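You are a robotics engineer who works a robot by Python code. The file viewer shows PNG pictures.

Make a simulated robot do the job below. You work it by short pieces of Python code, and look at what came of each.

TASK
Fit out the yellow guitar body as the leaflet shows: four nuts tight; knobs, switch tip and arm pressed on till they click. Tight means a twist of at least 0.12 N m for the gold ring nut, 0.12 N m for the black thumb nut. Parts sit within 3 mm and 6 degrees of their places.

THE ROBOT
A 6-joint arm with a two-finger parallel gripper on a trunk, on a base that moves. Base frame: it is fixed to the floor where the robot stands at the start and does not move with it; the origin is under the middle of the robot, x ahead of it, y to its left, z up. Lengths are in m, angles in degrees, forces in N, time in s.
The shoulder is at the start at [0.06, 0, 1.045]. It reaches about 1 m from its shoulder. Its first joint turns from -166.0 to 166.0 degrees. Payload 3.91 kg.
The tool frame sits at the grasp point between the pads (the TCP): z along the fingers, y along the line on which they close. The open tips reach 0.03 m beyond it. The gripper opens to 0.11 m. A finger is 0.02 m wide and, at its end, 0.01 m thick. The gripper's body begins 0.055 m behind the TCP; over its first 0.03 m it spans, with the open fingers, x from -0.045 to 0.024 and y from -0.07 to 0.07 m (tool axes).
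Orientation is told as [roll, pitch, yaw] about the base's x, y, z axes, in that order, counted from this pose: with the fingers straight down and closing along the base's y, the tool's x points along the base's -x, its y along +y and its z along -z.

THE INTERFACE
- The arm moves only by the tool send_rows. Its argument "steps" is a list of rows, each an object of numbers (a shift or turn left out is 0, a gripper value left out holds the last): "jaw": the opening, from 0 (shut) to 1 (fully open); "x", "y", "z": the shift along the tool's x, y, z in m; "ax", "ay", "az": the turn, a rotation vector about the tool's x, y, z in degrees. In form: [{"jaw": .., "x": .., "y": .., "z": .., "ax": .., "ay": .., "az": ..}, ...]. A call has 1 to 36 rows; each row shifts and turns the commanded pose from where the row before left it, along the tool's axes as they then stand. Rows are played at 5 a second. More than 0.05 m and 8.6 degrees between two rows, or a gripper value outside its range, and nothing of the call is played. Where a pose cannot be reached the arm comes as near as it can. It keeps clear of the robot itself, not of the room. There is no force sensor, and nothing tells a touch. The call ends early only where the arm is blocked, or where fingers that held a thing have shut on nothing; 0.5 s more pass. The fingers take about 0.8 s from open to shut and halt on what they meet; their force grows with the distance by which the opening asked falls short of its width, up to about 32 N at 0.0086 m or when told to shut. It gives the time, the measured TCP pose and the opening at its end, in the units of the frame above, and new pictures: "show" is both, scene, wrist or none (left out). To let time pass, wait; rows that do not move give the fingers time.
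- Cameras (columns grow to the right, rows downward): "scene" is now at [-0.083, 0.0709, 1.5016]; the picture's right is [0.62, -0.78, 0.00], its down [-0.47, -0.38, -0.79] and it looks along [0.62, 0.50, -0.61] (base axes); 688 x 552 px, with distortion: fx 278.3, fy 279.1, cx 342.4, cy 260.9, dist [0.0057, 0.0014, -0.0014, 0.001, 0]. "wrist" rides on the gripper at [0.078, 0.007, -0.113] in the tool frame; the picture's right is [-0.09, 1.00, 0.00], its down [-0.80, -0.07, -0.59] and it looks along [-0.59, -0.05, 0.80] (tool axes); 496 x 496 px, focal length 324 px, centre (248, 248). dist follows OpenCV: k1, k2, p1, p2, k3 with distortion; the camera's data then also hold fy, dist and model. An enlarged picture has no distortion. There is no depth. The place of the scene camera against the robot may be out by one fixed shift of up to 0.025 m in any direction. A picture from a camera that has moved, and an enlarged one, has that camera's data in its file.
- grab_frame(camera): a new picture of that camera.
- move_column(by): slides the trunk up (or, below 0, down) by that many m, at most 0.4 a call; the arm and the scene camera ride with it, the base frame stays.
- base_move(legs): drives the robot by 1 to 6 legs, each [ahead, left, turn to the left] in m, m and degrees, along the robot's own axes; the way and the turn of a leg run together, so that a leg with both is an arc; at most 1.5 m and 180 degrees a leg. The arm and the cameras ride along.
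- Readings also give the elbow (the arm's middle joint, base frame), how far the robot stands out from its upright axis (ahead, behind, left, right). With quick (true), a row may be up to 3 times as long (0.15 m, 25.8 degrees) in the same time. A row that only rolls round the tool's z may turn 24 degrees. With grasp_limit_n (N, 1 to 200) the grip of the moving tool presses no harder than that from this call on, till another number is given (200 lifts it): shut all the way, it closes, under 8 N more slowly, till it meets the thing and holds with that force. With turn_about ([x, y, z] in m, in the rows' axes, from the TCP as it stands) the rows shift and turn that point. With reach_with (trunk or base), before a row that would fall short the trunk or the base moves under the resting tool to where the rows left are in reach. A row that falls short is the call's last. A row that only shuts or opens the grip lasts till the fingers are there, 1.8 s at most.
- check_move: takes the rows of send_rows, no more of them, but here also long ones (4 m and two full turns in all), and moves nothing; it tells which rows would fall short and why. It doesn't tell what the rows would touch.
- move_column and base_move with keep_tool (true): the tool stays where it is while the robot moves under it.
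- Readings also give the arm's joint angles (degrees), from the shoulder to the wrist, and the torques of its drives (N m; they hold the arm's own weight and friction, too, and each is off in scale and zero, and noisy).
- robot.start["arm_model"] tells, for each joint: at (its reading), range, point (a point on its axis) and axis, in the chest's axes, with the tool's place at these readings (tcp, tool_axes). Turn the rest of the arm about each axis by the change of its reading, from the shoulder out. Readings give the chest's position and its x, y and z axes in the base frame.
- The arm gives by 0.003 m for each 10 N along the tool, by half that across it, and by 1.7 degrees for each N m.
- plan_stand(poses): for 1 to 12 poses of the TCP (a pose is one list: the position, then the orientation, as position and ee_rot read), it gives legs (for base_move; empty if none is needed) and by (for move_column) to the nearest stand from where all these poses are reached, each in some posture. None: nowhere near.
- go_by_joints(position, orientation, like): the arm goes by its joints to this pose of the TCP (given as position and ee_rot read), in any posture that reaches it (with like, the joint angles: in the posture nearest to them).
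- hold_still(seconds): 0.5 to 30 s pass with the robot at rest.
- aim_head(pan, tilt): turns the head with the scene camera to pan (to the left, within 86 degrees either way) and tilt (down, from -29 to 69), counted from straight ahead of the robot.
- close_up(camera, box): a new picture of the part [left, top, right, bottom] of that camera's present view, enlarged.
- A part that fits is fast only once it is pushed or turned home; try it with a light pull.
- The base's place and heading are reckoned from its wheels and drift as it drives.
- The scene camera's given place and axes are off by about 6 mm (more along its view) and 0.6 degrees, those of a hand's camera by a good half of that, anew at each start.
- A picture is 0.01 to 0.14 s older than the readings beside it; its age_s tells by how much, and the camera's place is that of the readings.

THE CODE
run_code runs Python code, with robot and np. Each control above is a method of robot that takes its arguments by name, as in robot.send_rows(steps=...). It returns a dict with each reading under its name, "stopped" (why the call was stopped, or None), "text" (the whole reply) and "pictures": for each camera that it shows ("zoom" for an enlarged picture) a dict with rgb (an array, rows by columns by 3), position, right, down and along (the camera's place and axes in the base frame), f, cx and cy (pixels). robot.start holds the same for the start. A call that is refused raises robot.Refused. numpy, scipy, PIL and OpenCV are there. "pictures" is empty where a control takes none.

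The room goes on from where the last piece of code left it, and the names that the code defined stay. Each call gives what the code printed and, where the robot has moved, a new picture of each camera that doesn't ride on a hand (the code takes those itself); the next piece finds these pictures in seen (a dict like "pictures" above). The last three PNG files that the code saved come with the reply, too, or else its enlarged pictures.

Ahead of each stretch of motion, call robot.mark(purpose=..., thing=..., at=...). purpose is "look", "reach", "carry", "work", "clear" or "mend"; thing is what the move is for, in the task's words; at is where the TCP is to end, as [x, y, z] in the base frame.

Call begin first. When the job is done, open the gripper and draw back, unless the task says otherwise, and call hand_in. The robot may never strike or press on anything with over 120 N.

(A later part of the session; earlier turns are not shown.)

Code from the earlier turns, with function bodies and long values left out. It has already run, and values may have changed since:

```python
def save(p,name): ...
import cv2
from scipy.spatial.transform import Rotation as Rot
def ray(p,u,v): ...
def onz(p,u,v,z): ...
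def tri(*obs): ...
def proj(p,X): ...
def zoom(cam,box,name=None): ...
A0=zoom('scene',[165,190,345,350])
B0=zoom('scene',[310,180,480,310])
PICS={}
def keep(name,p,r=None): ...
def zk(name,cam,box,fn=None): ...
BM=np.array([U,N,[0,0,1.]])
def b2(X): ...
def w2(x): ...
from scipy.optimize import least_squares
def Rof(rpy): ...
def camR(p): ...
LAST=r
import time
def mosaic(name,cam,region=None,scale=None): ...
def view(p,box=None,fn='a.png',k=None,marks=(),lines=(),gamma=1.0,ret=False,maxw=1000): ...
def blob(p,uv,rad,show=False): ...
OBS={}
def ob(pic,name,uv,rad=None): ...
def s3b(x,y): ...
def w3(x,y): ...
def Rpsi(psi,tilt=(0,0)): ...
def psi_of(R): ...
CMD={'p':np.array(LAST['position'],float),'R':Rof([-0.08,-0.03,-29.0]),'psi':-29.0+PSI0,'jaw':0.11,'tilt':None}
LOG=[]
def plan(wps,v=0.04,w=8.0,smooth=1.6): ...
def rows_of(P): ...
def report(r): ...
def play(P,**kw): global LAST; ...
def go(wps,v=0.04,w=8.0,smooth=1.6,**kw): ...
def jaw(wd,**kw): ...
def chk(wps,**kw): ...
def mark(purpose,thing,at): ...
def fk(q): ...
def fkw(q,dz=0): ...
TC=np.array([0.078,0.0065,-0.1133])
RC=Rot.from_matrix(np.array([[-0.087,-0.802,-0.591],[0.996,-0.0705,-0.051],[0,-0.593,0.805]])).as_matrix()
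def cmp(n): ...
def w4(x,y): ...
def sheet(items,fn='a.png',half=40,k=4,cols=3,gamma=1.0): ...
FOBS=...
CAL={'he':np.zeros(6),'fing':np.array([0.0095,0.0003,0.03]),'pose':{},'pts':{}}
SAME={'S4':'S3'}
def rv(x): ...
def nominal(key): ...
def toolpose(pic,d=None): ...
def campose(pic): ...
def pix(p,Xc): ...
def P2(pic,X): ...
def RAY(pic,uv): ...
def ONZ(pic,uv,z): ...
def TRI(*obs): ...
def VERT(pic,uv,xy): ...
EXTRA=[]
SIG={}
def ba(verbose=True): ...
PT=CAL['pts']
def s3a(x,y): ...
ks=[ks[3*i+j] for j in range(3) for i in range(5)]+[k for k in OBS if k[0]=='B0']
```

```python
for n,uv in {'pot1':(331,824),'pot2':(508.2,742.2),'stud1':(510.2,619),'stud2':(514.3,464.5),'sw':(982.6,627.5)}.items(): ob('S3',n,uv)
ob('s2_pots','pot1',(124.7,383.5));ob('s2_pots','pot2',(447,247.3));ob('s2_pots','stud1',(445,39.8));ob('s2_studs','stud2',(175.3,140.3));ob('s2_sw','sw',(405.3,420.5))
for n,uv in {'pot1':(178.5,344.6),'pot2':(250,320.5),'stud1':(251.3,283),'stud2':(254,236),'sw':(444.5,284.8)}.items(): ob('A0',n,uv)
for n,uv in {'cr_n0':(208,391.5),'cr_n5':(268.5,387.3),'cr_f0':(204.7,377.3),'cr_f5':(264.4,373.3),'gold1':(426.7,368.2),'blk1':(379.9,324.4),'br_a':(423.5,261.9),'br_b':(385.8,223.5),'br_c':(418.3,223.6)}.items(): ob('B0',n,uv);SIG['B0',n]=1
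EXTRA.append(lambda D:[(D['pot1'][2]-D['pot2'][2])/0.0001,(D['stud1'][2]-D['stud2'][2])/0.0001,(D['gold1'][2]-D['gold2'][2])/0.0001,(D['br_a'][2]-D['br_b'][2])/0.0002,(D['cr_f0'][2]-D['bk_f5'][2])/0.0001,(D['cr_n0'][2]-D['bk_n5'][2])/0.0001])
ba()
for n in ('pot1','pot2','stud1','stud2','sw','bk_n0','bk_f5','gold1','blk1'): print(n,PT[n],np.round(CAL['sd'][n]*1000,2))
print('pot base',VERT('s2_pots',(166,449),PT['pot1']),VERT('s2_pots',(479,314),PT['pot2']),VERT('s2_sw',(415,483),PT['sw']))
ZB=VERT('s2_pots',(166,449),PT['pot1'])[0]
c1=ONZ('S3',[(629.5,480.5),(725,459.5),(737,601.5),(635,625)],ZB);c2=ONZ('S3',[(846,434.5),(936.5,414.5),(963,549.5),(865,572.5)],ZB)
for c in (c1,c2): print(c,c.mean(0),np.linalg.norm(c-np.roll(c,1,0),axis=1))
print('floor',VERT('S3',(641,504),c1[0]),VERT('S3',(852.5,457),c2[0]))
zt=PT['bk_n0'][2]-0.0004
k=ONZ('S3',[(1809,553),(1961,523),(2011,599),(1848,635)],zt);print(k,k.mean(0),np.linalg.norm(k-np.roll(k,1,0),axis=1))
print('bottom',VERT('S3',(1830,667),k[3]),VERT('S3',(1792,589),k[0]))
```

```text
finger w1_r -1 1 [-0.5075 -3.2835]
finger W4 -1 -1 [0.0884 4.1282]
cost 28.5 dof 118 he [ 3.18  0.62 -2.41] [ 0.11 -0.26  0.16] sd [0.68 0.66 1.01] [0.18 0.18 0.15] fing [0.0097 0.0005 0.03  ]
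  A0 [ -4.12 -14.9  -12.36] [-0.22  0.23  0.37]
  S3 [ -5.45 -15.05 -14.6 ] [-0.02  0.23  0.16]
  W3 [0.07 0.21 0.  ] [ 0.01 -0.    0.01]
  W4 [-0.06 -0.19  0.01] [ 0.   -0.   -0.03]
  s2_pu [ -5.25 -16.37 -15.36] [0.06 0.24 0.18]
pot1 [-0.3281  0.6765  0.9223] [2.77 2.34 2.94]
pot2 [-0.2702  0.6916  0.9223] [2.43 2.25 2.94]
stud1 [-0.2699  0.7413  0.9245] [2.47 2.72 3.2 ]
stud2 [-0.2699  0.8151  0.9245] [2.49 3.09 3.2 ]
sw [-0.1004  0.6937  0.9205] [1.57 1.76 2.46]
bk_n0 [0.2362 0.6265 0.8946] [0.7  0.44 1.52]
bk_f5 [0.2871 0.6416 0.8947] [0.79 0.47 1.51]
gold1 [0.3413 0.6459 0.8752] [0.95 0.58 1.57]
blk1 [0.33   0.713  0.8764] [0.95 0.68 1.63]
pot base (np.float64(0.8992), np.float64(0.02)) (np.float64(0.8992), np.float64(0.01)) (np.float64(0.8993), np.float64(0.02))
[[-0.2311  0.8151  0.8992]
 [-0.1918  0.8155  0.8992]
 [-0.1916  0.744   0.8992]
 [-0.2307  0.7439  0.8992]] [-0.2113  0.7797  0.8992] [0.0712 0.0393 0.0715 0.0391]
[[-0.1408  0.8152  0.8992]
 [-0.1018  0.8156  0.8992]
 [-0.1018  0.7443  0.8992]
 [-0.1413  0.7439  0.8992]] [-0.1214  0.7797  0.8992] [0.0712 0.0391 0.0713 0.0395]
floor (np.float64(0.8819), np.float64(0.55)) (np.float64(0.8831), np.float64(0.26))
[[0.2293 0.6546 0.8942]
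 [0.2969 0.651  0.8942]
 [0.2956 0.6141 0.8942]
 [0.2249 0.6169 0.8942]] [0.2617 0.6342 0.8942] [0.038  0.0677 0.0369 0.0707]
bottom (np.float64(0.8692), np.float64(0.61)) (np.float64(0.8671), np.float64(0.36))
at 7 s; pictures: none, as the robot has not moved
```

```python
CMD['p']=CMD['p']+w2([-0.0014,-0.0029,0.0]);CMD['psi']+=0.15;CMD['R']=Rpsi(CMD['psi'],CMD['tilt'])
def fkb(r=None):
    r=r or LAST;dz=r['chest position'][2]-1.0443;a,R=fkw(r['joint angles'],dz if abs(dz)>0.002 else 0);return b2(a),BM@R
def report(r):
    pos=b2(r['position']);a,R=fkb(r);e=Rot.from_matrix(R@(BM@CMD['R']).T).as_rotvec(degrees=True);c=b2(CMD['p'])
    print(f"t={r['t']} stop={r['stopped']} cmd={c} psi={CMD['psi']:.1f} fk-cmd={np.round((a-c)*1000,1)} rot={np.round(e,2)} read-cmd={np.round((pos-c)*1000,1)} grip={r['grip_width']} chestz={r['chest position'][2]}\n   q={r['joint angles']} tq={r['joint torques']}")
LOG.clear()
mark('reach','black pickup',(0.2616,0.6341,0.9167))
go([(0.2616,0.6341,0.9167,-3.4,0.052)],v=0.02)
mosaic('W5','wrist',[150,40,394,284])
def track(pic,names,rad_m,verbose=False):
    out=[]
    for n in names:
        uv=P2(pic,PT[n]);o,_=campose(pic);rad=rad_m*PICS[pic]['f']/((PT[n]-o)@campose(pic)[1][:,2])*0.92
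        H,W=PICS[pic]['rgb'].shape[:2]
        if not(rad<uv[0]<W-rad and rad<uv[1]<H-rad): continue
        try: c,ax,e=blob(pic,uv,rad,True)
        except Exception: continue
        ok=e<0.03 and abs(max(ax)/2/rad-1.1)<0.3
        if verbose or not ok: print(n,'ok' if ok else 'REJ',np.round(c-uv,1),np.round(np.array(ax)/2/rad,2),round(e,3))
        if ok: OBS[pic,n]=c;out.append(c)
    return out
m=track('W5',[n for n in PT if n[:2]=='bk'],0.0024,True)
view('W5',None,'a.png',marks=m)
```

```text
t=8.7 stop=None cmd=[0.2616 0.6341 0.9167] psi=-3.4 fk-cmd=[ 1.2 -0.6  0. ] rot=[ 0.13 -0.23 -0.04] read-cmd=[1.9 0.8 0.4] grip=0.0519 chestz=1.0443
   q=[-75.7, 34.0, 0.0, 105.8, -0.3, 40.0, 79.9] tq=[0.45, -17.0, 0.11, -5.23, -0.71, 0.03, -0.1]
bk_n0 ok [-0.6  1.3] [1.02 1.08] 0.012
bk_n1 ok [-0.6  1.3] [0.99 1.07] 0.011
bk_n2 ok [-0.8  0.7] [0.96 1.04] 0.011
bk_n3 ok [-0.9  0.8] [0.9  1.06] 0.011
bk_n4 ok [-0.7  1.1] [0.87 1.04] 0.013
bk_n5 ok [-0.9  1.1] [0.84 1.06] 0.012
bk_f0 ok [-0.6  1.7] [1.02 1.07] 0.012
bk_f1 ok [-1.3  1.9] [1.   1.06] 0.013
bk_f2 ok [-1.2  1.5] [0.95 1.03] 0.012
bk_f3 ok [-1.1  1. ] [0.91 1.04] 0.012
bk_f4 ok [-1.1  1.2] [0.86 1.05] 0.01
bk_f5 ok [-1.5  1.5] [0.83 1.05] 0.013
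at 9 s; pictures: scene, a.png
```

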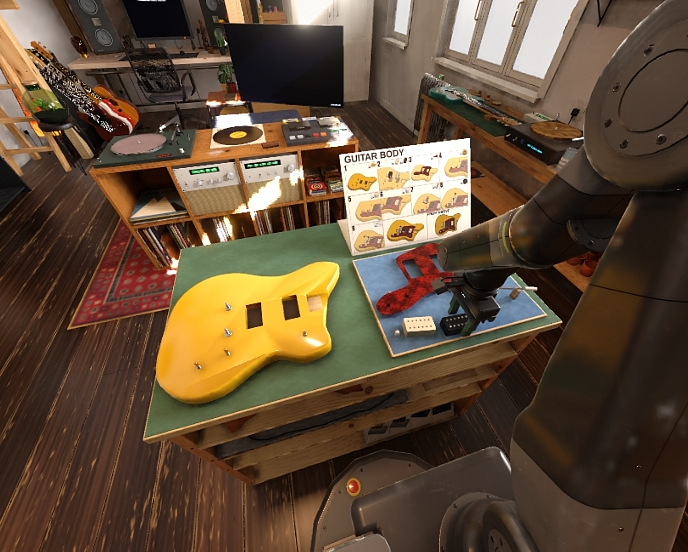

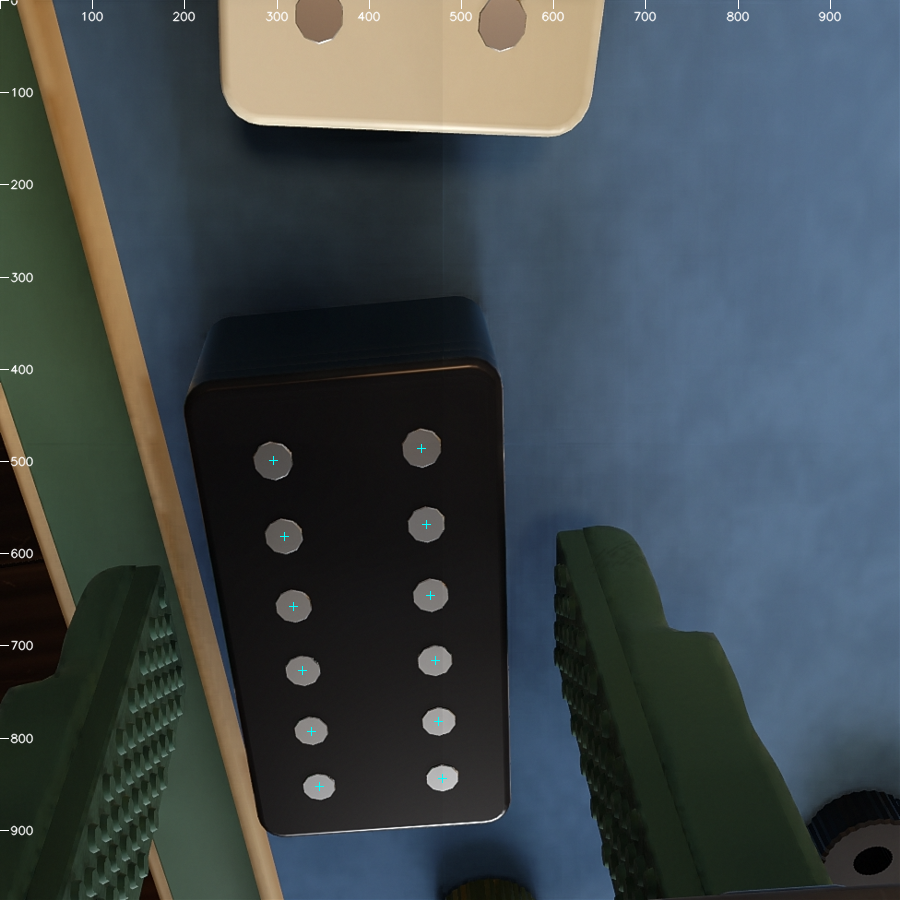

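```python
jaw(0.0,grasp_limit_n=20)
mark('carry','black pickup',(-0.2113,0.7797,0.931))
chk([(0.2616,0.6341,0.975,None,None,0.03),(0.20,0.655,1.0,10),(-0.15,0.77,1.0,82),(-0.2113,0.7797,0.985,90)],v=0.045)
assert 0.033<LAST['grip_width']<0.04
go([(0.2616,0.6341,0.975,None,None,0.03),(0.20,0.655,1.0,10),(-0.15,0.77,1.0,82),(-0.2113,0.7797,0.985,90)],v=0.045)
mosaic('W6','wrist',[0,0,496,290])
mosaic('S6','scene',[190,250,304,341])
view('W6',None,'a.png');view('S6',None,'b.png')
```

```text
t=9.9 stop=None cmd=[0.2616 0.6341 0.9167] psi=-3.4 fk-cmd=[ 0.9 -1.6  0.6] rot=[0.03 0.19 0.  ] read-cmd=[2.  0.3 0.7] grip=0.0377 chestz=1.0443
   q=[-75.5, 33.9, 0.0, 105.7, 0.3, 40.4, 79.2] tq=[0.07, -16.63, 0.54, -5.0, -0.79, 0.05, -0.04]
16 every row is in reach
t=13.6 stop=None cmd=[-0.2113  0.7797  0.985 ] psi=90.0 fk-cmd=[ 1.4 -1.3  1.6] rot=[-0.1   0.28 -0.28] read-cmd=[1.6 0.5 1. ] grip=0.0374 chestz=1.0452
   q=[-127.2, 47.3, 0.0, 64.6, 0.3, 68.0, 37.9] tq=[-0.06, -25.75, 0.49, -8.3, -1.02, -0.09, -0.11]
at 14 s; pictures: scene, a.png, b.png
```

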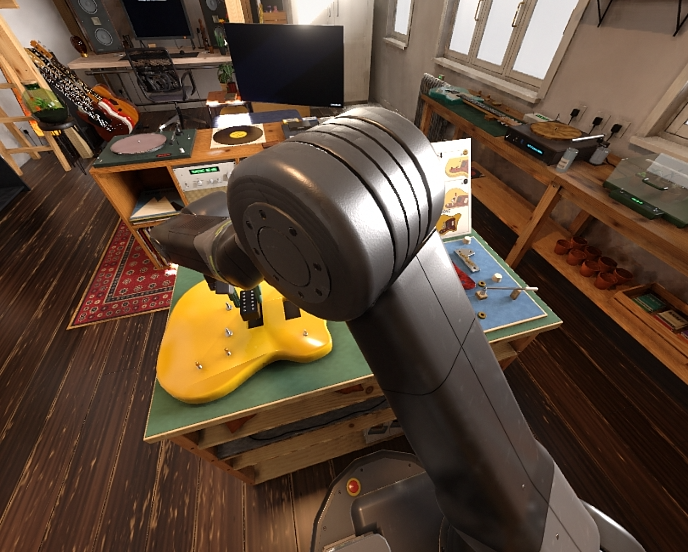

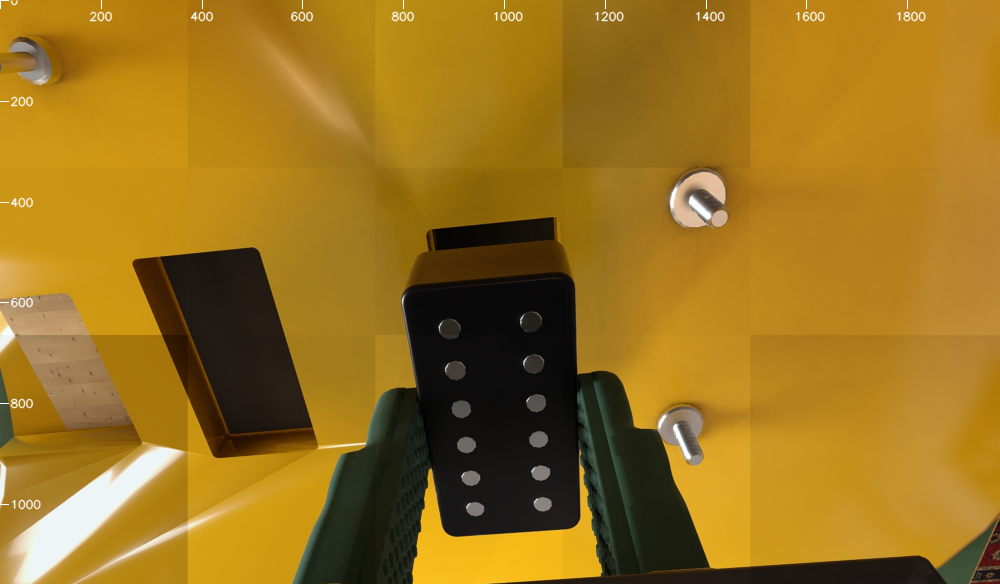

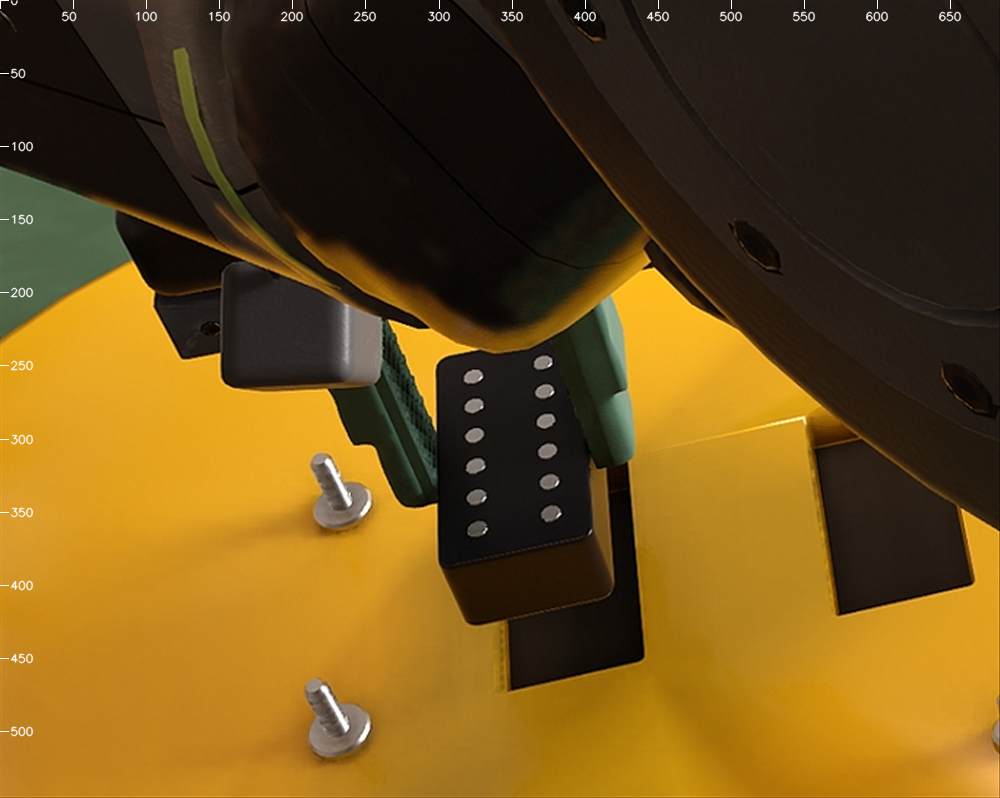

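```python
def edge(pic,a,b,hw=5,trim=0.12,n=30):
    im=cv2.GaussianBlur(PICS[pic]['rgb'],(0,0),0.7).astype(np.float32);a=np.array(a,float);b=np.array(b,float)
    d=(b-a)/np.linalg.norm(b-a);nn=np.array([-d[1],d[0]]);ts=np.linspace(trim,1-trim,n);rs=np.arange(-hw,hw+.01,0.2)
    G=a+ts[:,None,None]*(b-a)+rs[None,:,None]*nn
    v=cv2.remap(im,G[...,0].astype(np.float32),G[...,1].astype(np.float32),cv2.INTER_CUBIC);g=np.linalg.norm(np.gradient(v,axis=1),axis=2)
    off=rs[g.argmax(1)];best=None
    for i in range(n):
        for j in range(i+n//3,n):
            k=(off[j]-off[i])/(ts[j]-ts[i]);e=np.abs(off-off[i]-k*(ts-ts[i]))<0.7
            if best is None or e.sum()>best.sum(): best=e
    c=np.polyfit(ts[best],off[best],1)
    return a+nn*c[1],b+nn*(c[0]+c[1]),best.mean()
def isect(l1,l2):
    h=lambda l:np.cross(np.r_[l[0],1],np.r_[l[1],1]);x=np.cross(h(l1),h(l2));return x[:2]/x[2]
def quad(pic,c,hw=4):
    L=[edge(pic,c[i],c[(i+1)%4],hw) for i in range(4)];print(pic,[round(l[2],2) for l in L]);return np.array([isect(L[i-1],L[i]) for i in range(4)])
def w6(x,y): return (x*1.984,y*1.984)
def s6(x,y): return (x*0.684,y*0.684)
SAME['S6']='S3';PICS['S6']['with']='W6'
for i,(x,y) in enumerate([(449.5,328.5),(455.5,370),(461,409),(466,445),(471,478),(475,509)]): ob('W6',f'T_bk_n{i}',w6(x,y),19)
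for i,(x,y) in enumerate([(530.5,321.5),(533.5,364),(536,403),(538.5,439),(541,473),(543,504)]): ob('W6',f'T_bk_f{i}',w6(x,y),19)
for i,(x,y) in enumerate([(552,514),(550,482),(548,451),(546,421),(545,391),(543,362)]): ob('S6',f'T_bk_n{i}',s6(x,y),6.2)
for i,(x,y) in enumerate([(477,529),(476,497),(475,466),(474.5,436),(474,406),(473,377)]): ob('S6',f'T_bk_f{i}',s6(x,y),6.2)
ob('W6','stud1',w6(719.5,218),16);ob('W6','stud2',w6(696,460),11)
q1=quad('S3',[(629.5,480.5),(725,459.5),(737,601.5),(635,625)],2);q2=quad('S3',[(846,434.5),(936.5,414.5),(963,549.5),(865,572.5)],2)
q3=quad('W6',[w6(320,451),w6(214,458),w6(130,260),w6(258,247)],5)
q4=quad('W6',[w6(556,240),w6(429,251),w6(426,229),w6(556,217)],5)
print(q1,q2,q3,q4)
sheet([('S3',x,16) for x in q1]+[('S3',x,16) for x in q2]+[('W6',x) for x in q3]+[('W6',x) for x in q4[2:]]+[('W6',OBS['W6',n]) for n in ('stud1','stud2')],half=40,k=3.2,cols=4)
for n in ('stud1','stud2'): print(n,P2('W6',PT[n])-OBS['W6',n])
sheet([('S6',P2('S6',PT[n]),16) for n in ('stud1','stud2')]+[('S3',P2('S3',PT[n]),16) for n in ('stud1','stud2')],'b.png',half=40,k=3.2,cols=4)
```

```text
S3 [np.float64(1.0), np.float64(1.0), np.float64(1.0), np.float64(1.0)]
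S3 [np.float64(0.93), np.float64(0.97), np.float64(1.0), np.float64(0.7)]
W6 [np.float64(0.93), np.float64(1.0), np.float64(1.0), np.float64(1.0)]
W6 [np.float64(1.0), np.float64(0.87), np.float64(1.0), np.float64(0.8)]
[[628.8812 480.6018]
 [724.5695 459.8981]
 [736.6882 601.8114]
 [633.9656 625.3112]] [[844.8359 434.1745]
 [935.9815 414.4515]
 [962.7894 549.5934]
 [864.0628 572.5918]] [[633.3062 891.4108]
 [423.509  908.9341]
 [257.3211 514.1289]
 [510.6261 488.7413]] [[1099.1766  474.1777]
 [ 849.285   497.3556]
 [ 843.1745  455.3194]
 [1097.3421  429.6852]]
stud1 [  3.3777 -25.071 ]
stud2 [  2.8846 -19.6441]
at 14 s; pictures: a.png, b.png
```

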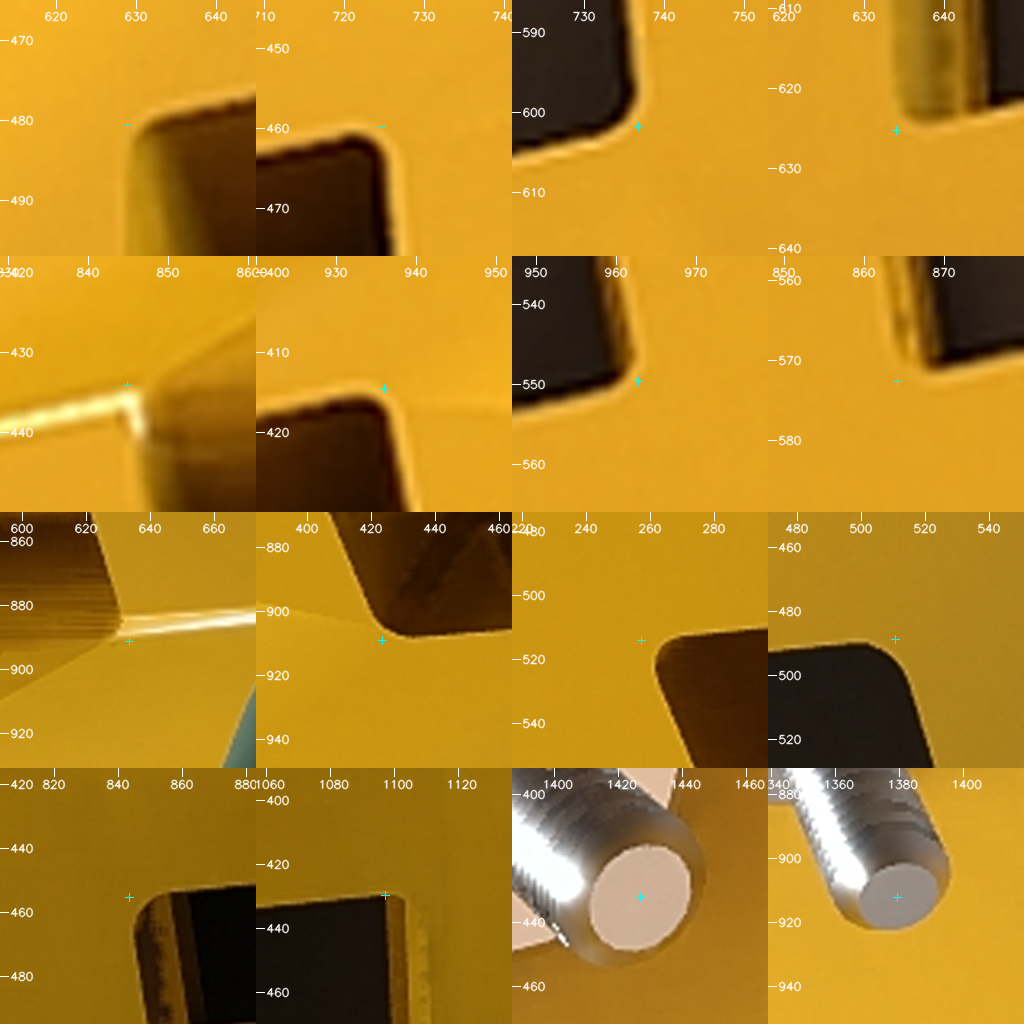

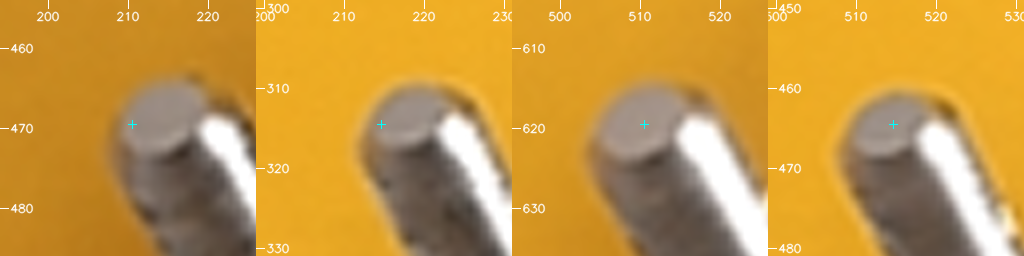

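```python
for c,r in LOG: print(r['t'],r['chest position'],r['chest axes'],r['robot x, y, heading'])
for n in ('S3','S4','S6'): print(n,PICS[n]['position'],PICS[n]['along'],PICS[n]['right'])
for n in ('W3','W4','W5','W6'): cmp(n)
print(proj(PICS['S6'],w2(PT['stud1']))-proj(dict(PICS['S6'],**{k:PICS['S3'][k] for k in('position','along','right','down')}),w2(PT['stud1'])))
```

```text
8.7 [0.1889, 0.1944, 1.0443] [[0.8279, -0.5608, 0.0001], [0.5608, 0.8279, -0.0015], [0.0007, 0.0013, 1.0]] [0.1856, 0.1929, -34.2]
9.9 [0.1889, 0.1944, 1.0443] [[0.8279, -0.5608, 0.0], [0.5608, 0.8279, -0.0015], [0.0008, 0.0012, 1.0]] [0.1856, 0.1929, -34.2]
13.6 [0.1884, 0.195, 1.0452] [[0.8279, -0.5608, 0.0017], [0.5608, 0.8279, -0.0019], [-0.0004, 0.0025, 1.0]] [0.1856, 0.1929, -34.2]
S3 [0.1282 0.3557 1.4872] [ 0.5417  0.4531 -0.708 ] [ 0.6417 -0.7669  0.0002]
S4 [0.128  0.356  1.4872] [ 0.5419  0.453  -0.708 ] [ 0.6417 -0.7669  0.0004]
S6 [0.1266 0.3582 1.4869] [ 0.5426  0.4519 -0.7081] [ 0.6417 -0.767   0.0022]
W3 fk [0.3391 0.5983 1.1231] [-0.1   0.05  5.73] 
   read [0.3403 0.6011 1.1236] [-0.19 -0.11  5.64] 
   cam [0.3403 0.6001 1.1235] [-0.27 -0.05  5.73]
W4 fk [0.263  0.6321 0.9754] [-0.15 -0.13 -2.84] 
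   read [0.2645 0.6323 0.9766] [-0.2  -0.19 -2.86] 
   cam [0.2631 0.6322 0.9759] [-0.13 -0.22 -2.95]
W5 fk [0.2628 0.6335 0.9167] [ 0.14 -0.23 -3.44] 
   read [0.2635 0.6349 0.9171] [ 0.09 -0.2  -3.46] 
   cam [0.2627 0.6349 0.9183] [ 0.06 -0.32 -3.43]
W6 fk [-0.2099  0.7784  0.9866] [ 0.14  0.3  89.72] 
   read [-0.2097  0.7802  0.986 ] [ 0.    0.31 89.54] 
   cam [-0.2119  0.7787  0.9858] [ 0.04  0.17 89.57]
[ 3.8106 -0.4107]
at 14 s; pictures: none, as the robot has not moved
```

```python
def keep(name,p,r=None):
    p=dict(p)
    p['tcp']=np.array(r['position']);p['rot']=np.array(r['ee_rot']);p['grip']=r['grip_width'];p['q']=np.array(r['joint angles']);p['chest']=np.array(r['chest position']);p['head']=r['head pan, tilt'];p['cax']=r['chest axes']
    PICS[name]=p;return p
PICS['W3']['cax']=[[0.8279,-0.5608,-0.0001],[0.5608,0.8279,-0.0012],[0.0008,0.0009,1.0]]
PICS['W4']['cax']=[[0.8279,-0.5608,0.0001],[0.5608,0.8279,-0.0012],[0.0006,0.0011,1.0]]
PICS['W5']['cax']=LOG[0][1]['chest axes'];PICS['W6']['cax']=LOG[2][1]['chest axes']
def fkc(q,cp,cax):
    p,R=fk(q);C=Rot.from_matrix(np.array(cax).T).as_matrix();return b2(np.array(cp)+C@p),BM@C@R
def fkb(r=None):
    r=r or LAST;return fkc(r['joint angles'],r['chest position'],r['chest axes'])
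def nominal(pic):
    p=PICS[pic]
    if 'nom' not in p:
        p['nom']=fkc(p['q'],p['chest'],p['cax']) if p['cam']=='wrist' else (b2(p['position']),BM@Rot.from_matrix(camR(p)).as_matrix())
    return p['nom']
def toolpose(pic,d=None):
    a,R=nominal(pic);d=CAL['pose'].get(SAME.get(pic,pic),np.zeros(6)) if d is None else d
    return a+d[:3],rv(d[3:])@R
def ba(verbose=True,last=4):
    cnt={}
    for (pic,n) in OBS: cnt.setdefault(n,set()).add(pic if n.startswith('T_') and PICS[pic]['cam']=='scene' else ('w' if n.startswith('T_') else SAME.get(pic,pic)))
    names=[n for n in cnt if len(cnt[n])>1];ob_=[(pic,n,uv) for (pic,n),uv in OBS.items() if n in names]
    keys=list(dict.fromkeys([SAME.get(o[0],o[0]) for o in ob_]+[PICS[o[0]]['with'] for o in ob_ if o[1].startswith('T_') and PICS[o[0]]['cam']=='scene']))
    x0=[CAL['he'],CAL['fing']]+[CAL['pose'].get(k,np.zeros(6)) for k in keys]
    for n in names:
        x0.append(CAL['pts'][n] if n in CAL['pts'] else (np.array([0,0,0.02]) if n.startswith('T_') else TRI(*[(pic,uv) for pic,m,uv in ob_ if m==n])[0]))
    x0=np.concatenate(x0);k0=9;n0=9+6*len(keys);ni={n:i for i,n in enumerate(names)};ki={k:i for i,k in enumerate(keys)}
    grp={}
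    for pic,n,uv in ob_: grp.setdefault((pic,n.startswith('T_')),[]).append((ni[n],uv,SIG.get((pic,n),SIG.get(n,1.0))*(0.5 if PICS[pic]['cam']=='scene' else 0.7*PICS[pic]['f']/1294),n))
    grp={k:(np.array([g[0] for g in v]),np.array([g[1] for g in v]),np.array([g[2] for g in v]),[g[3] for g in v]) for k,v in grp.items()}
    PS=np.array([[0.0004]*3+[np.radians(0.06)]*3 if PICS[k]['cam']=='wrist' else [0.02]*3+[np.radians(0.7)]*3 for k in keys])
    def res(x,rep=False):
        he=x[:6];fg=x[6:9];X=x[n0:].reshape(-1,3);out=[he[:3]/0.004,he[3:]/np.radians(0.4),(fg-[0.0097,0.0003,0.03])/[0.0007,0.0004,0.0005]]
        tc=TC+he[:3];rc=rv(he[3:])@RC;Dl=x[k0:n0].reshape(-1,6);RR=rv(Dl[:,3:]);out.append((Dl/PS).ravel())
        def tp(pic): i=ki[SAME.get(pic,pic)];a,R=nominal(pic);return a+Dl[i,:3],RR[i]@R
        for pic,sx,sy,uv in FOBS:
            p=PICS[pic];e=pix(p,(np.array([sx*fg[0],sy*(p['grip']/2+fg[1]),fg[2]])-tc)@rc)-uv;out.append(e/2.5)
        for (pic,isT),(idx,uv,sg,nn) in grp.items():
            Y=X[idx];o,R=tp(pic)
            if isT: a,Rt=tp(PICS[pic]['with']) if PICS[pic]['cam']=='scene' else (o,R);Y=a+Y@Rt.T
            if PICS[pic]['cam']=='wrist': o,R=o+R@tc,R@rc
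            e=pix(PICS[pic],(Y-o)@R)-uv;out.append((e/sg[:,None]).ravel())
            if rep:
                for n,ee,s in zip(nn,e,sg):
                    if np.abs(ee).max()>2.5*s: print('  big',pic,n,np.round(ee,1))
        D=dict(zip(names,X))
        for f in EXTRA: out.append(np.atleast_1d(f(D)))
        return np.concatenate(out)
    s=least_squares(res,x0,x_scale=0.001,loss='soft_l1',f_scale=2.0,max_nfev=25);x=s.x
    CAL['he']=x[:6];CAL['fing']=x[6:9]
    for i,k in enumerate(keys): CAL['pose'][k]=x[k0+6*i:k0+6*i+6]
    for n,i in ni.items(): CAL['pts'][n]=x[n0+3*i:n0+3*i+3]
    sd=np.sqrt(np.diag(np.linalg.inv(s.jac.T@s.jac)));CAL['sd']={n:sd[n0+3*i:n0+3*i+3] for n,i in ni.items()}
    if verbose:
        res(x,True);print('cost',round(2*s.cost,1),'dof',len(s.fun)-len(x),'he',np.round(x[:3]*1000,2),np.round(np.degrees(x[3:6]),2),'sd',np.round(sd[:3]*1000,2),np.round(np.degrees(sd[3:6]),2),'fing',x[6:9])
        for k in keys[-last:]: print(' ',k,np.round(CAL['pose'][k][:3]*1000,2),np.round(np.degrees(CAL['pose'][k][3:]),2))
for i in range(4):
    OBS['S3',f'cA{i}']=q1[i];OBS['S3',f'cB{i}']=q2[i];OBS['W6',f'cB{i}']=q3[i]
OBS['W6','cA2']=q4[2];OBS['W6','cA3']=np.array([1103.3,429.2])
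EXTRA.append(lambda D:[(D[n][2]-D['cB0'][2])/0.00005 for n in D if n[:2] in('cA','cB')])
# the held pickup is the same rigid thing as on the tray
EXTRA.append(lambda D:[(np.linalg.norm(D['T_'+a]-D['T_'+b])-np.linalg.norm(D[a]-D[b]))/0.00005 for a,b in (('bk_n0','bk_f5'),('bk_f0','bk_n5'),('bk_n0','bk_f0'),('bk_n5','bk_f5'))])
ba(last=9)
for n in ['pot1','pot2','stud1','stud2','sw','cA2','cA3','cB0','cB1','cB2','cB3','bk_n0','bk_f5','T_bk_n0','T_bk_f0','T_bk_n5','T_bk_f5']: print(n,PT[n],np.round(CAL['sd'][n]*1000,2))
ZB=PT['cB0'][2];cA=ONZ('S3',q1,ZB);print(cA,cA.mean(0))
a,R=toolpose('W6');Tm=np.mean([PT[n] for n in PT if n.startswith('T_bk')],0);print('tool',a,'held',Tm,a+R@Tm,a+R@(Tm+[0,0,0.0264]))
for c,r in LOG:
    a,R=fkb(r);print(np.round((a-b2(c['p']))*1000,1),np.round(Rot.from_matrix(R@(BM@c['R']).T).as_rotvec(degrees=True),2))
```

```text
big S3 bk_n0 [0.8 1.4]
  big S3 bk_n5 [-1.4 -0.7]
  big S3 cA3 [ 1.9 -0.2]
  big W3 bk_n5 [ 0.3 -1.9]
  big W3 bk_f5 [-0.2 -3.4]
  big W4 bk_n0 [0.1 2.3]
  big W4 bk_f0 [1.8 2.4]
  big s2_pu bk_n0 [0.9 1.8]
  big W5 bk_f0 [2.2 0.5]
  big W6 T_bk_n0 [12.8 -8.2]
  big W6 T_bk_n1 [2.  1.5]
  big W6 T_bk_n2 [-3.1  0.7]
  big W6 T_bk_n5 [-5.  31.5]
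  big W6 T_bk_f0 [ -0.2 -24. ]
  big W6 T_bk_f4 [-2.8 -0.3]
  big W6 T_bk_f5 [ 2.7 12.1]
  big S6 T_bk_n0 [ 5.7 11.3]
  big S6 T_bk_n1 [2.9 3.1]
  big S6 T_bk_n2 [1.4 1. ]
  big S6 T_bk_n3 [-2.7 -0.1]
  big S6 T_bk_n4 [-6.5 -0.5]
  big S6 T_bk_n5 [ -7.  -10.1]
  big S6 T_bk_f0 [ 7.4 16.3]
  big S6 T_bk_f1 [2.3 3.1]
  big S6 T_bk_f3 [-1.5 -0.4]
  big S6 T_bk_f4 [-3.5 -1.1]
  big S6 T_bk_f5 [-6.8 -4.4]
cost 1767.1 dof 174 he [ 2.93  1.07 -1.33] [ 0.08 -0.25  0.19] sd [0.67 0.4  1.15] [0.1  0.13 0.12] fing [0.0097 0.0002 0.0303]
  S3 [ -4.95 -14.55 -14.5 ] [-0.02  0.27  0.14]
  W3 [-0.13 -0.05  0.36] [ 0.02  0.   -0.  ]
  W4 [ 0.2  -0.43  0.38] [ 0.   -0.   -0.05]
  s2_pu [ -4.68 -15.98 -15.2 ] [0.08 0.29 0.16]
  A0 [ -3.97 -14.47 -12.31] [-0.21  0.26  0.35]
  W5 [ 0.33 -0.37  0.23] [-0.    0.   -0.02]
  W6 [ 0.31 -1.05 -2.  ] [-0.    0.02  0.03]
pot1 [-0.3279  0.6772  0.9226] [0.79 1.27 2.27]
pot2 [-0.27    0.6922  0.9226] [0.66 1.24 2.27]
stud1 [-0.2701  0.7433  0.9236] [0.56 1.07 2.21]
stud2 [-0.27    0.8169  0.9237] [0.6  1.27 2.21]
sw [-0.1002  0.6941  0.9208] [0.53 1.16 2.1 ]
cA2 [-0.1918  0.7452  0.8981] [0.46 1.03 2.28]
cA3 [-0.2305  0.7452  0.8981] [0.5  1.05 2.28]
cB0 [-0.1412  0.8167  0.8981] [0.5  1.22 2.28]
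cB1 [-0.1017  0.8167  0.8981] [0.54 1.22 2.28]
cB2 [-0.1018  0.7452  0.8981] [0.54 1.01 2.28]
cB3 [-0.1414  0.7451  0.8981] [0.49 1.01 2.28]
bk_n0 [0.237  0.6269 0.8934] [0.71 0.34 1.48]
bk_f5 [0.2863 0.6417 0.8958] [0.8  0.35 1.42]
T_bk_n0 [ 0.0229 -0.0083  0.0351] [ 4.31  0.68 10.07]
T_bk_f0 [0.0246 0.0097 0.036 ] [ 8.27  0.33 15.36]
T_bk_n5 [-0.0196 -0.0085  0.0117] [4.02 0.61 8.06]
T_bk_f5 [-0.0173  0.0094  0.0126] [ 9.99  0.4  12.64]
[[-0.2314  0.8168  0.8981]
 [-0.1919  0.8169  0.8981]
 [-0.1917  0.7453  0.8981]
 [-0.2312  0.7453  0.8981]] [-0.2116  0.7811  0.8981]
tool [-0.2104  0.7779  0.9847] held [0.0028 0.0005 0.0224] [-0.2109  0.7751  0.9624] [-0.211  0.775  0.936]
[ 1.1 -0.2 -0. ] [ 0.12 -0.25 -0.04]
[ 0.8 -1.2  0.6] [0.02 0.18 0.  ]
[ 0.6 -0.7  1.7] [-0.14  0.17 -0.28]
at 14 s; pictures: none, as the robot has not moved
```

```python
def TONZ(pic,uv,zt):
    """point in the tool frame on the plane z=zt"""
    a,R=toolpose(pic);o,d=RAY(pic,uv);o=(o-a)@R;d=d@R;return o+d*((zt-o[2])/d[...,2:3])
CAL['pose']['W6']=np.zeros(6)
for (pic,n),uv in OBS.items():
    if pic=='W6' and n.startswith('T_'): PT[n]=TONZ('W6',uv,0.0225)
for n in PT:
    if n.startswith('bk'): PT[n]=TRI(*[(pic,uv) for (pic,m),uv in OBS.items() if m==n])[0]
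t0=time.time();ba(False);ba(last=9);print(time.time()-t0)
for n in ['pot1','pot2','stud1','stud2','sw','cA2','cA3','cB0','cB1','cB2','cB3','bk_n0','bk_f5','T_bk_n0','T_bk_f0','T_bk_n5','T_bk_f5']: print(n,PT[n],np.round(CAL['sd'][n]*1000,2))
ZB=PT['cB0'][2];cA=ONZ('S3',q1,ZB);print(cA,cA.mean(0))
a,R=toolpose('W6');Tm=np.mean([PT[n] for n in PT if n.startswith('T_bk')],0);print('tool',a,'held',Tm,a+R@Tm,a+R@(Tm+[0,0,0.0264]))
```

```text
big S3 cA3 [ 1.8 -0.5]
cost 47.7 dof 174 he [ 3.1   0.62 -2.95] [ 0.03 -0.16  0.29] sd [0.59 0.32 1.  ] [0.08 0.12 0.09] fing [0.0097 0.0006 0.03  ]
  S3 [ -5.06 -15.3  -13.84] [ 0.15  0.4  -0.03]
  W3 [0.17 0.1  0.  ] [ 0.   -0.01 -0.  ]
  W4 [ 0.02 -0.07  0.03] [ 0.01 -0.01 -0.05]
  s2_pu [ -5.2  -16.65 -14.62] [0.22 0.4  0.01]
  A0 [ -4.75 -15.39 -12.3 ] [-0.08  0.36  0.23]
  W5 [-0.18  0.12  0.06] [-0.    0.    0.01]
  W6 [ 0.01 -0.14 -0.08] [-0.01  0.01  0.01]
1.3869261741638184
pot1 [-0.329   0.6797  0.9229] [0.7  1.03 1.73]
pot2 [-0.2709  0.6946  0.9229] [0.58 1.02 1.73]
stud1 [-0.2705  0.7445  0.9252] [0.48 0.73 1.39]
stud2 [-0.2703  0.8188  0.9252] [0.52 0.9  1.4 ]
sw [-0.1006  0.6958  0.9212] [0.42 1.04 1.77]
cA2 [-0.1918  0.7454  0.9019] [0.4  0.68 1.43]
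cA3 [-0.2304  0.7455  0.9019] [0.44 0.71 1.43]
cB0 [-0.1412  0.8166  0.9019] [0.43 0.83 1.43]
cB1 [-0.1018  0.8165  0.9019] [0.45 0.82 1.43]
cB2 [-0.102   0.7452  0.9019] [0.42 0.65 1.43]
cB3 [-0.1414  0.7452  0.9019] [0.4  0.66 1.43]
bk_n0 [0.2358 0.627  0.8951] [0.6  0.27 1.23]
bk_f5 [0.2868 0.6418 0.8952] [0.68 0.29 1.23]
T_bk_n0 [ 0.0269 -0.0091  0.0223] [0.63 0.16 1.33]
T_bk_f0 [0.0269 0.0089 0.0222] [0.66 0.15 1.37]
T_bk_n5 [-0.0231 -0.0092  0.0218] [0.7  0.16 1.23]
T_bk_f5 [-0.0231  0.0088  0.0218] [0.7  0.15 1.23]
[[-0.2311  0.8169  0.9019]
 [-0.1917  0.8169  0.9019]
 [-0.1917  0.7453  0.9019]
 [-0.2311  0.7455  0.9019]] [-0.2114  0.7811  0.9019]
tool [-0.2107  0.7788  0.9866] held [ 0.0019 -0.0001  0.022 ] [-0.2106  0.7769  0.9647] [-0.2107  0.7768  0.9383]
at 14 s; pictures: none, as the robot has not moved
```

```python
def anchor(d,dpsi=0):
    CMD['p']=CMD['p']+w2(np.array(d,float))
anchor([0.0008,-0.0007,0.0006])
go([(-0.2114,0.7830,0.954,90.1)],v=0.015)
mosaic('W7','wrist',[150,60,394,284])
def box3(c,psi,L,W,z): 
    t=np.radians(psi);e1=np.array([np.cos(t),np.sin(t),0]);e2=np.array([-e1[1],e1[0],0]);c=np.array([c[0],c[1],z])
    return np.array([c+sx*L/2*e1+sy*W/2*e2 for sx,sy in((1,1),(1,-1),(-1,-1),(-1,1),(1,1))])
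a,R=toolpose('W7');bc=a+R@(Tm+[0,0,0.0264]);print(bc)
view('W7',None,'a.png',lines=[P2('W7',box3(bc,90,0.07,0.038,bc[2])),(P2('W7',np.r_[cA,cA[:1]]),(255,0,255))],marks=[P2('W7',PT['stud1']),P2('W7',PT['stud2'])])
mosaic('S7','scene',[205,270,319,361]);SAME['S7']='S3';PICS['S7']['with']='W7';view('S7',[80,120,420,420],'b.png')
```

```text
t=15.2 stop=None cmd=[-0.2114  0.783   0.954 ] psi=90.1 fk-cmd=[-0.   0.3  2.2] rot=[-0.14  0.16  0.1 ] read-cmd=[-0.1  0.8  1.3] grip=0.0374 chestz=1.0452
   q=[-127.0, 49.9, 0.0, 65.2, 0.3, 64.8, 37.2] tq=[-0.47, -26.07, 0.14, -8.47, -0.99, 0.12, -0.05]
[-0.2114  0.7812  0.9078]
at 15 s; pictures: scene, a.png, b.png
```

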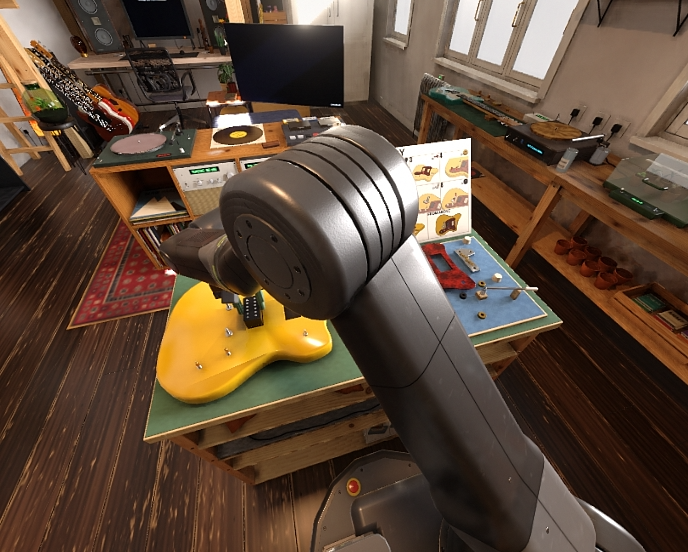

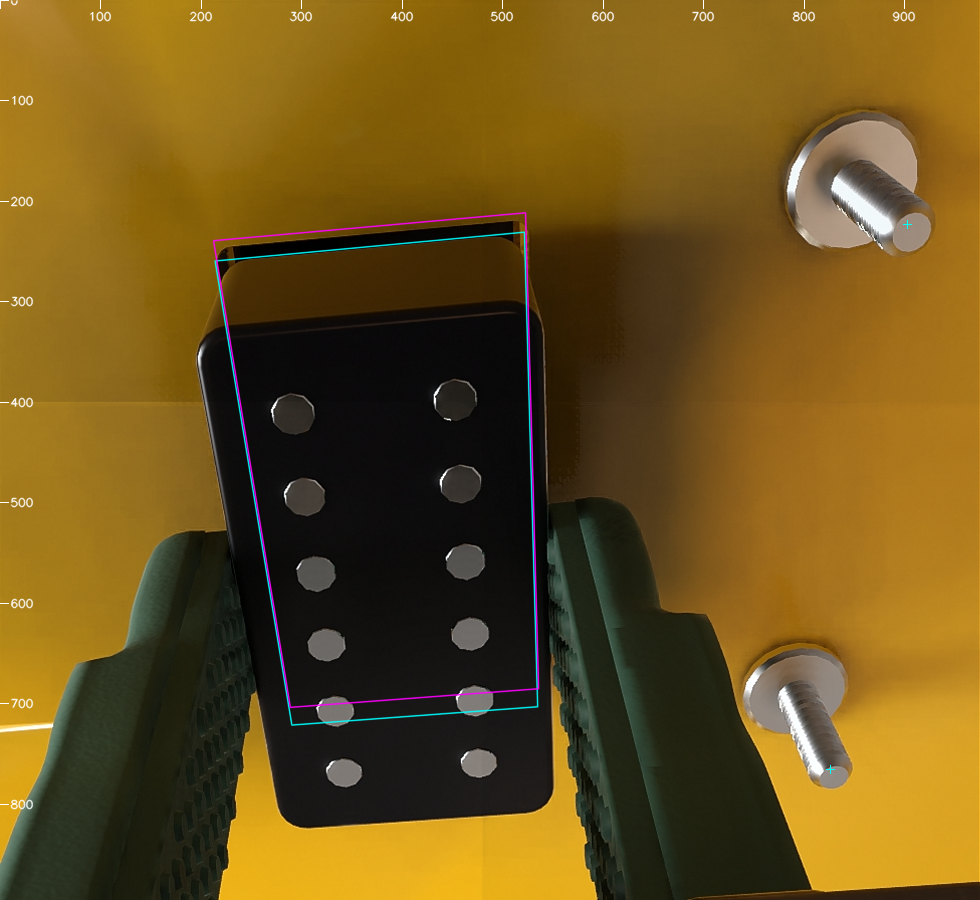

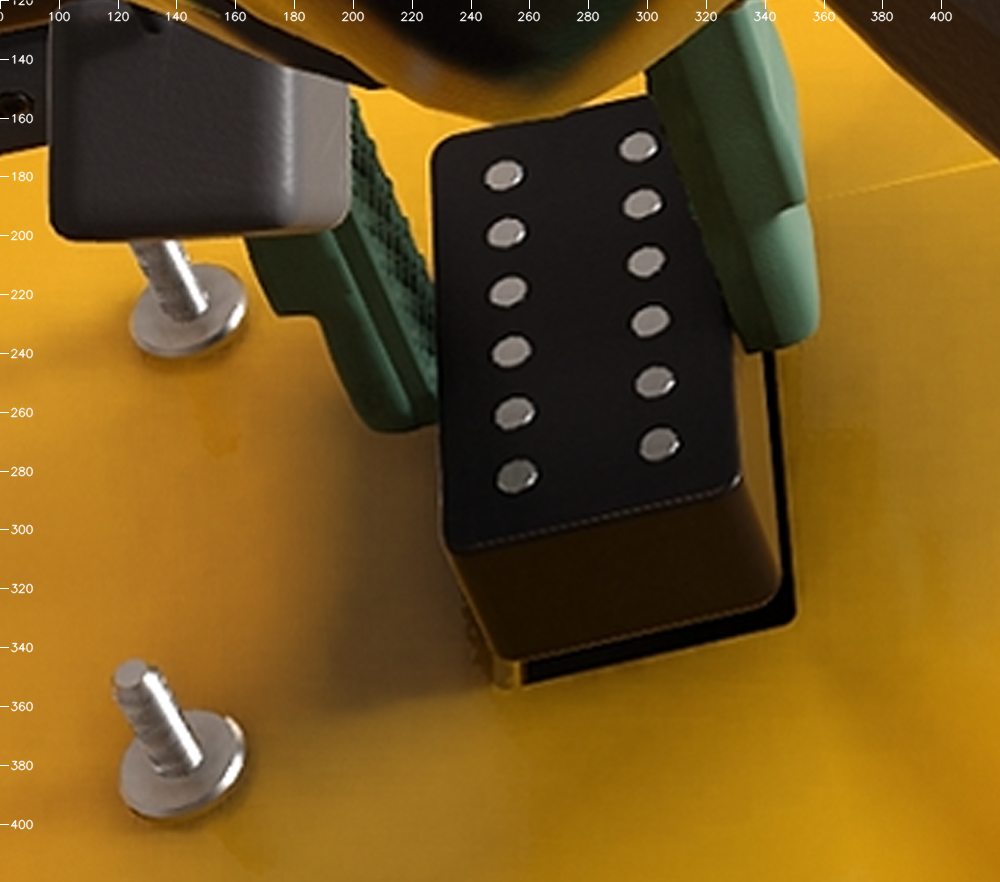

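```python
def w7(x,y): return (x*976/980.4,y*976/980.4)
ob('W7','stud1',w7(911,231),18);ob('W7','stud2',w7(833,776),13)
q=quad('W7',[w7(527,245),w7(219,272),w7(215,247),w7(525,220)],3);print(q)
OBS['W7','cA2']=q[2];OBS['W7','cA3']=q[3]
def TW(pic,n):
    a,R=toolpose(PICS[pic].get('with',pic));return a+R@(PT[n] if isinstance(n,str) else n)
for n in [n for n in PT if n.startswith('T_bk')]:
    ob('W7',n,P2('W7',TW('W7',n)),19);ob('S7',n,P2('S7',TW('S7',n)),5.8)
SIG['S3','cA3']=3
ba()
ZB=PT['cB0'][2];cA=ONZ('S3',q1,ZB);print(cA.mean(0),PT['cA2'],PT['cA3'])
a,R=toolpose('W7');Tm=np.mean([PT[n] for n in PT if n.startswith('T_bk')],0);print('tool',a,'held',Tm,a+R@Tm,a+R@(Tm+[0,0,0.0264]),PT['T_bk_n0'],PT['T_bk_n5'])
sheet([('W7',OBS['W7',n]) for n in ('cA2','cA3','stud1','stud2')],half=30,k=4,cols=4,gamma=0.7)
```

```text
W7 [np.float64(0.4), np.float64(0.73), np.float64(1.0), np.float64(0.7)]
[[526.9909 241.7898]
 [214.3852 273.7573]
 [217.8162 246.1425]
 [523.2558 218.362 ]]
  big W6 cA3 [ 2.5 -0.6]
cost 73.4 dof 230 he [ 3.13  0.67 -3.01] [ 0.05 -0.15  0.3 ] sd [0.58 0.32 0.99] [0.08 0.12 0.09] fing [0.0097 0.0006 0.03  ]
  A0 [ -4.44 -15.62 -11.92] [-0.06  0.42  0.22]
  W5 [-0.18  0.1   0.06] [-0.    0.    0.01]
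  W6 [-0.02  0.17  0.26] [0.   0.1  0.01]
  W7 [ 0.03 -0.35 -0.4 ] [-0.01 -0.08  0.01]
[-0.2116  0.7816  0.9021] [-0.1921  0.7457  0.9021] [-0.2308  0.7458  0.9021]
tool [-0.2114  0.7829  0.9558] held [ 0.0021 -0.0001  0.0217] [-0.2113  0.7808  0.9341] [-0.2113  0.7807  0.9077] [ 0.027 -0.009  0.022] [-0.0229 -0.0092  0.0216]
at 15 s; pictures: a.png
```

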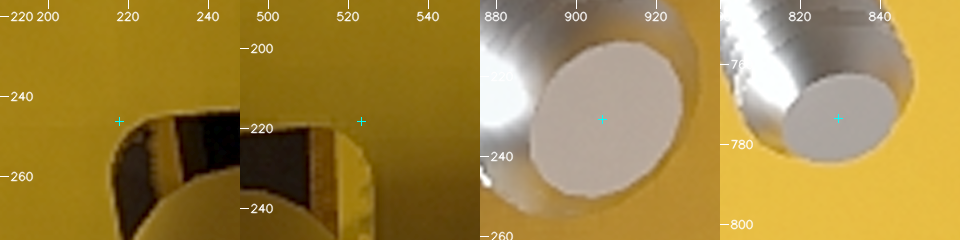

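```python
OBS['W7','cA2']=np.array([214.5,246.5]);OBS['W7','cA3']=np.array([526,218.1]);OBS['W6','cA3']=np.array([1106.,428.9]);SIG['W6','cA3']=3
go([(-0.2117,0.7839,0.951,90.0),(-0.2117,0.7839,0.942)],v=0.005)
a,R=fkb();ok=(a[2]-0.942)<0.003
p=zk('w8','wrist',[150,60,394,284],'a.png')
print([np.round(blob('w8',P2('w8',TW('w8',n)),9)-P2('w8',TW('w8',n)),1) for n in ('T_bk_n0','T_bk_f5')])
```

```text
t=16.4 stop=None cmd=[-0.2117  0.7839  0.942 ] psi=90.0 fk-cmd=[-0.3  0.1  2.6] rot=[-0.22  0.09  0.2 ] read-cmd=[-0.1  1.8  0.8] grip=0.0374 chestz=1.0452
   q=[-127.0, 50.9, 0.0, 65.4, 0.3, 63.7, 37.2] tq=[0.17, -25.78, 0.37, -8.07, -1.01, 0.05, -0.13]
[array([-0.7, -0.7]), array([-0.4, -0.3])]
at 16 s; pictures: scene, a.png
```

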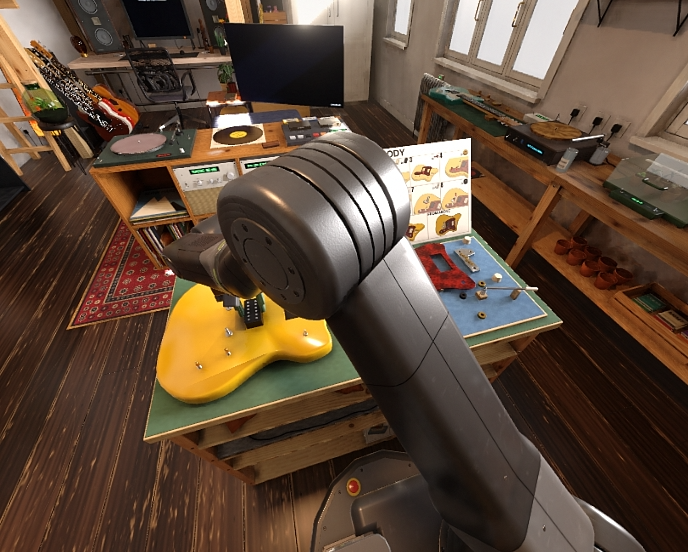

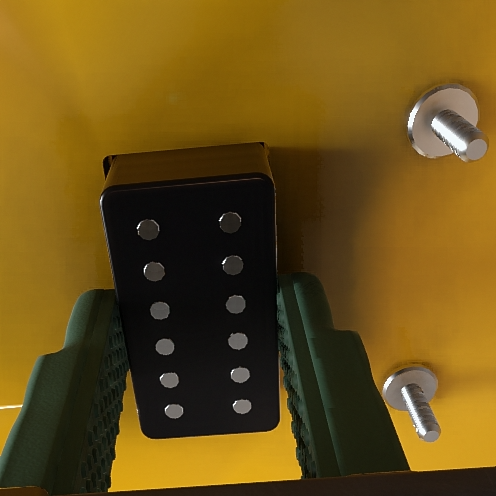

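```python
go([(-0.2116,0.7842,0.9295)],v=0.006)
p=zk('w9','wrist',[150,60,394,284],'a.png')
print([np.round(blob('w9',P2('w9',TW('w9',n)),9)-P2('w9',TW('w9',n)),1) for n in ('T_bk_n0','T_bk_f5')])
ba(False)
cr={n:PT[n] for n in PT if n.startswith('cr')};print(cr)
zc=PT['bk_n0'][2];Q={n:ONZ('S3',uv,zc) for (pp,n),uv in OBS.items() if pp=='S3' and n[:2]=='cr'};crc=np.mean(list(Q.values()),0);d=Q['cr_n5']+Q['cr_f5']-Q['cr_n0']-Q['cr_f0'];crpsi=np.degrees(np.arctan2(d[1],d[0]));print(crc,crpsi)
zk('s9','scene',[225,290,285,338],'b.png');
```

```text
t=17.4 stop=None cmd=[-0.2116  0.7842  0.9295] psi=90.0 fk-cmd=[0.7 0.2 5.7] rot=[-0.19  0.11  0.09] read-cmd=[-0.3  0.7  5.2] grip=0.0374 chestz=1.0454
   q=[-126.9, 51.7, 0.0, 65.7, 0.3, 62.6, 37.2] tq=[-0.29, -21.32, -0.01, -6.22, -0.63, -0.12, -0.05]
[array([-0.6, -0.6]), array([-0.5, -0.4])]
{'cr_n4': array([0.1814, 0.6422, 0.8957]), 'cr_n5': array([0.1914, 0.6404, 0.8954]), 'cr_f4': array([0.185 , 0.6599, 0.8954]), 'cr_f5': array([0.1948, 0.658 , 0.8955]), 'cr_n0': array([0.1424, 0.6499, 0.8953]), 'cr_f0': array([0.1458, 0.6676, 0.8954])}
[0.1686 0.6541 0.8952] -10.915719715768343
at 17 s; pictures: scene, a.png, b.png
```

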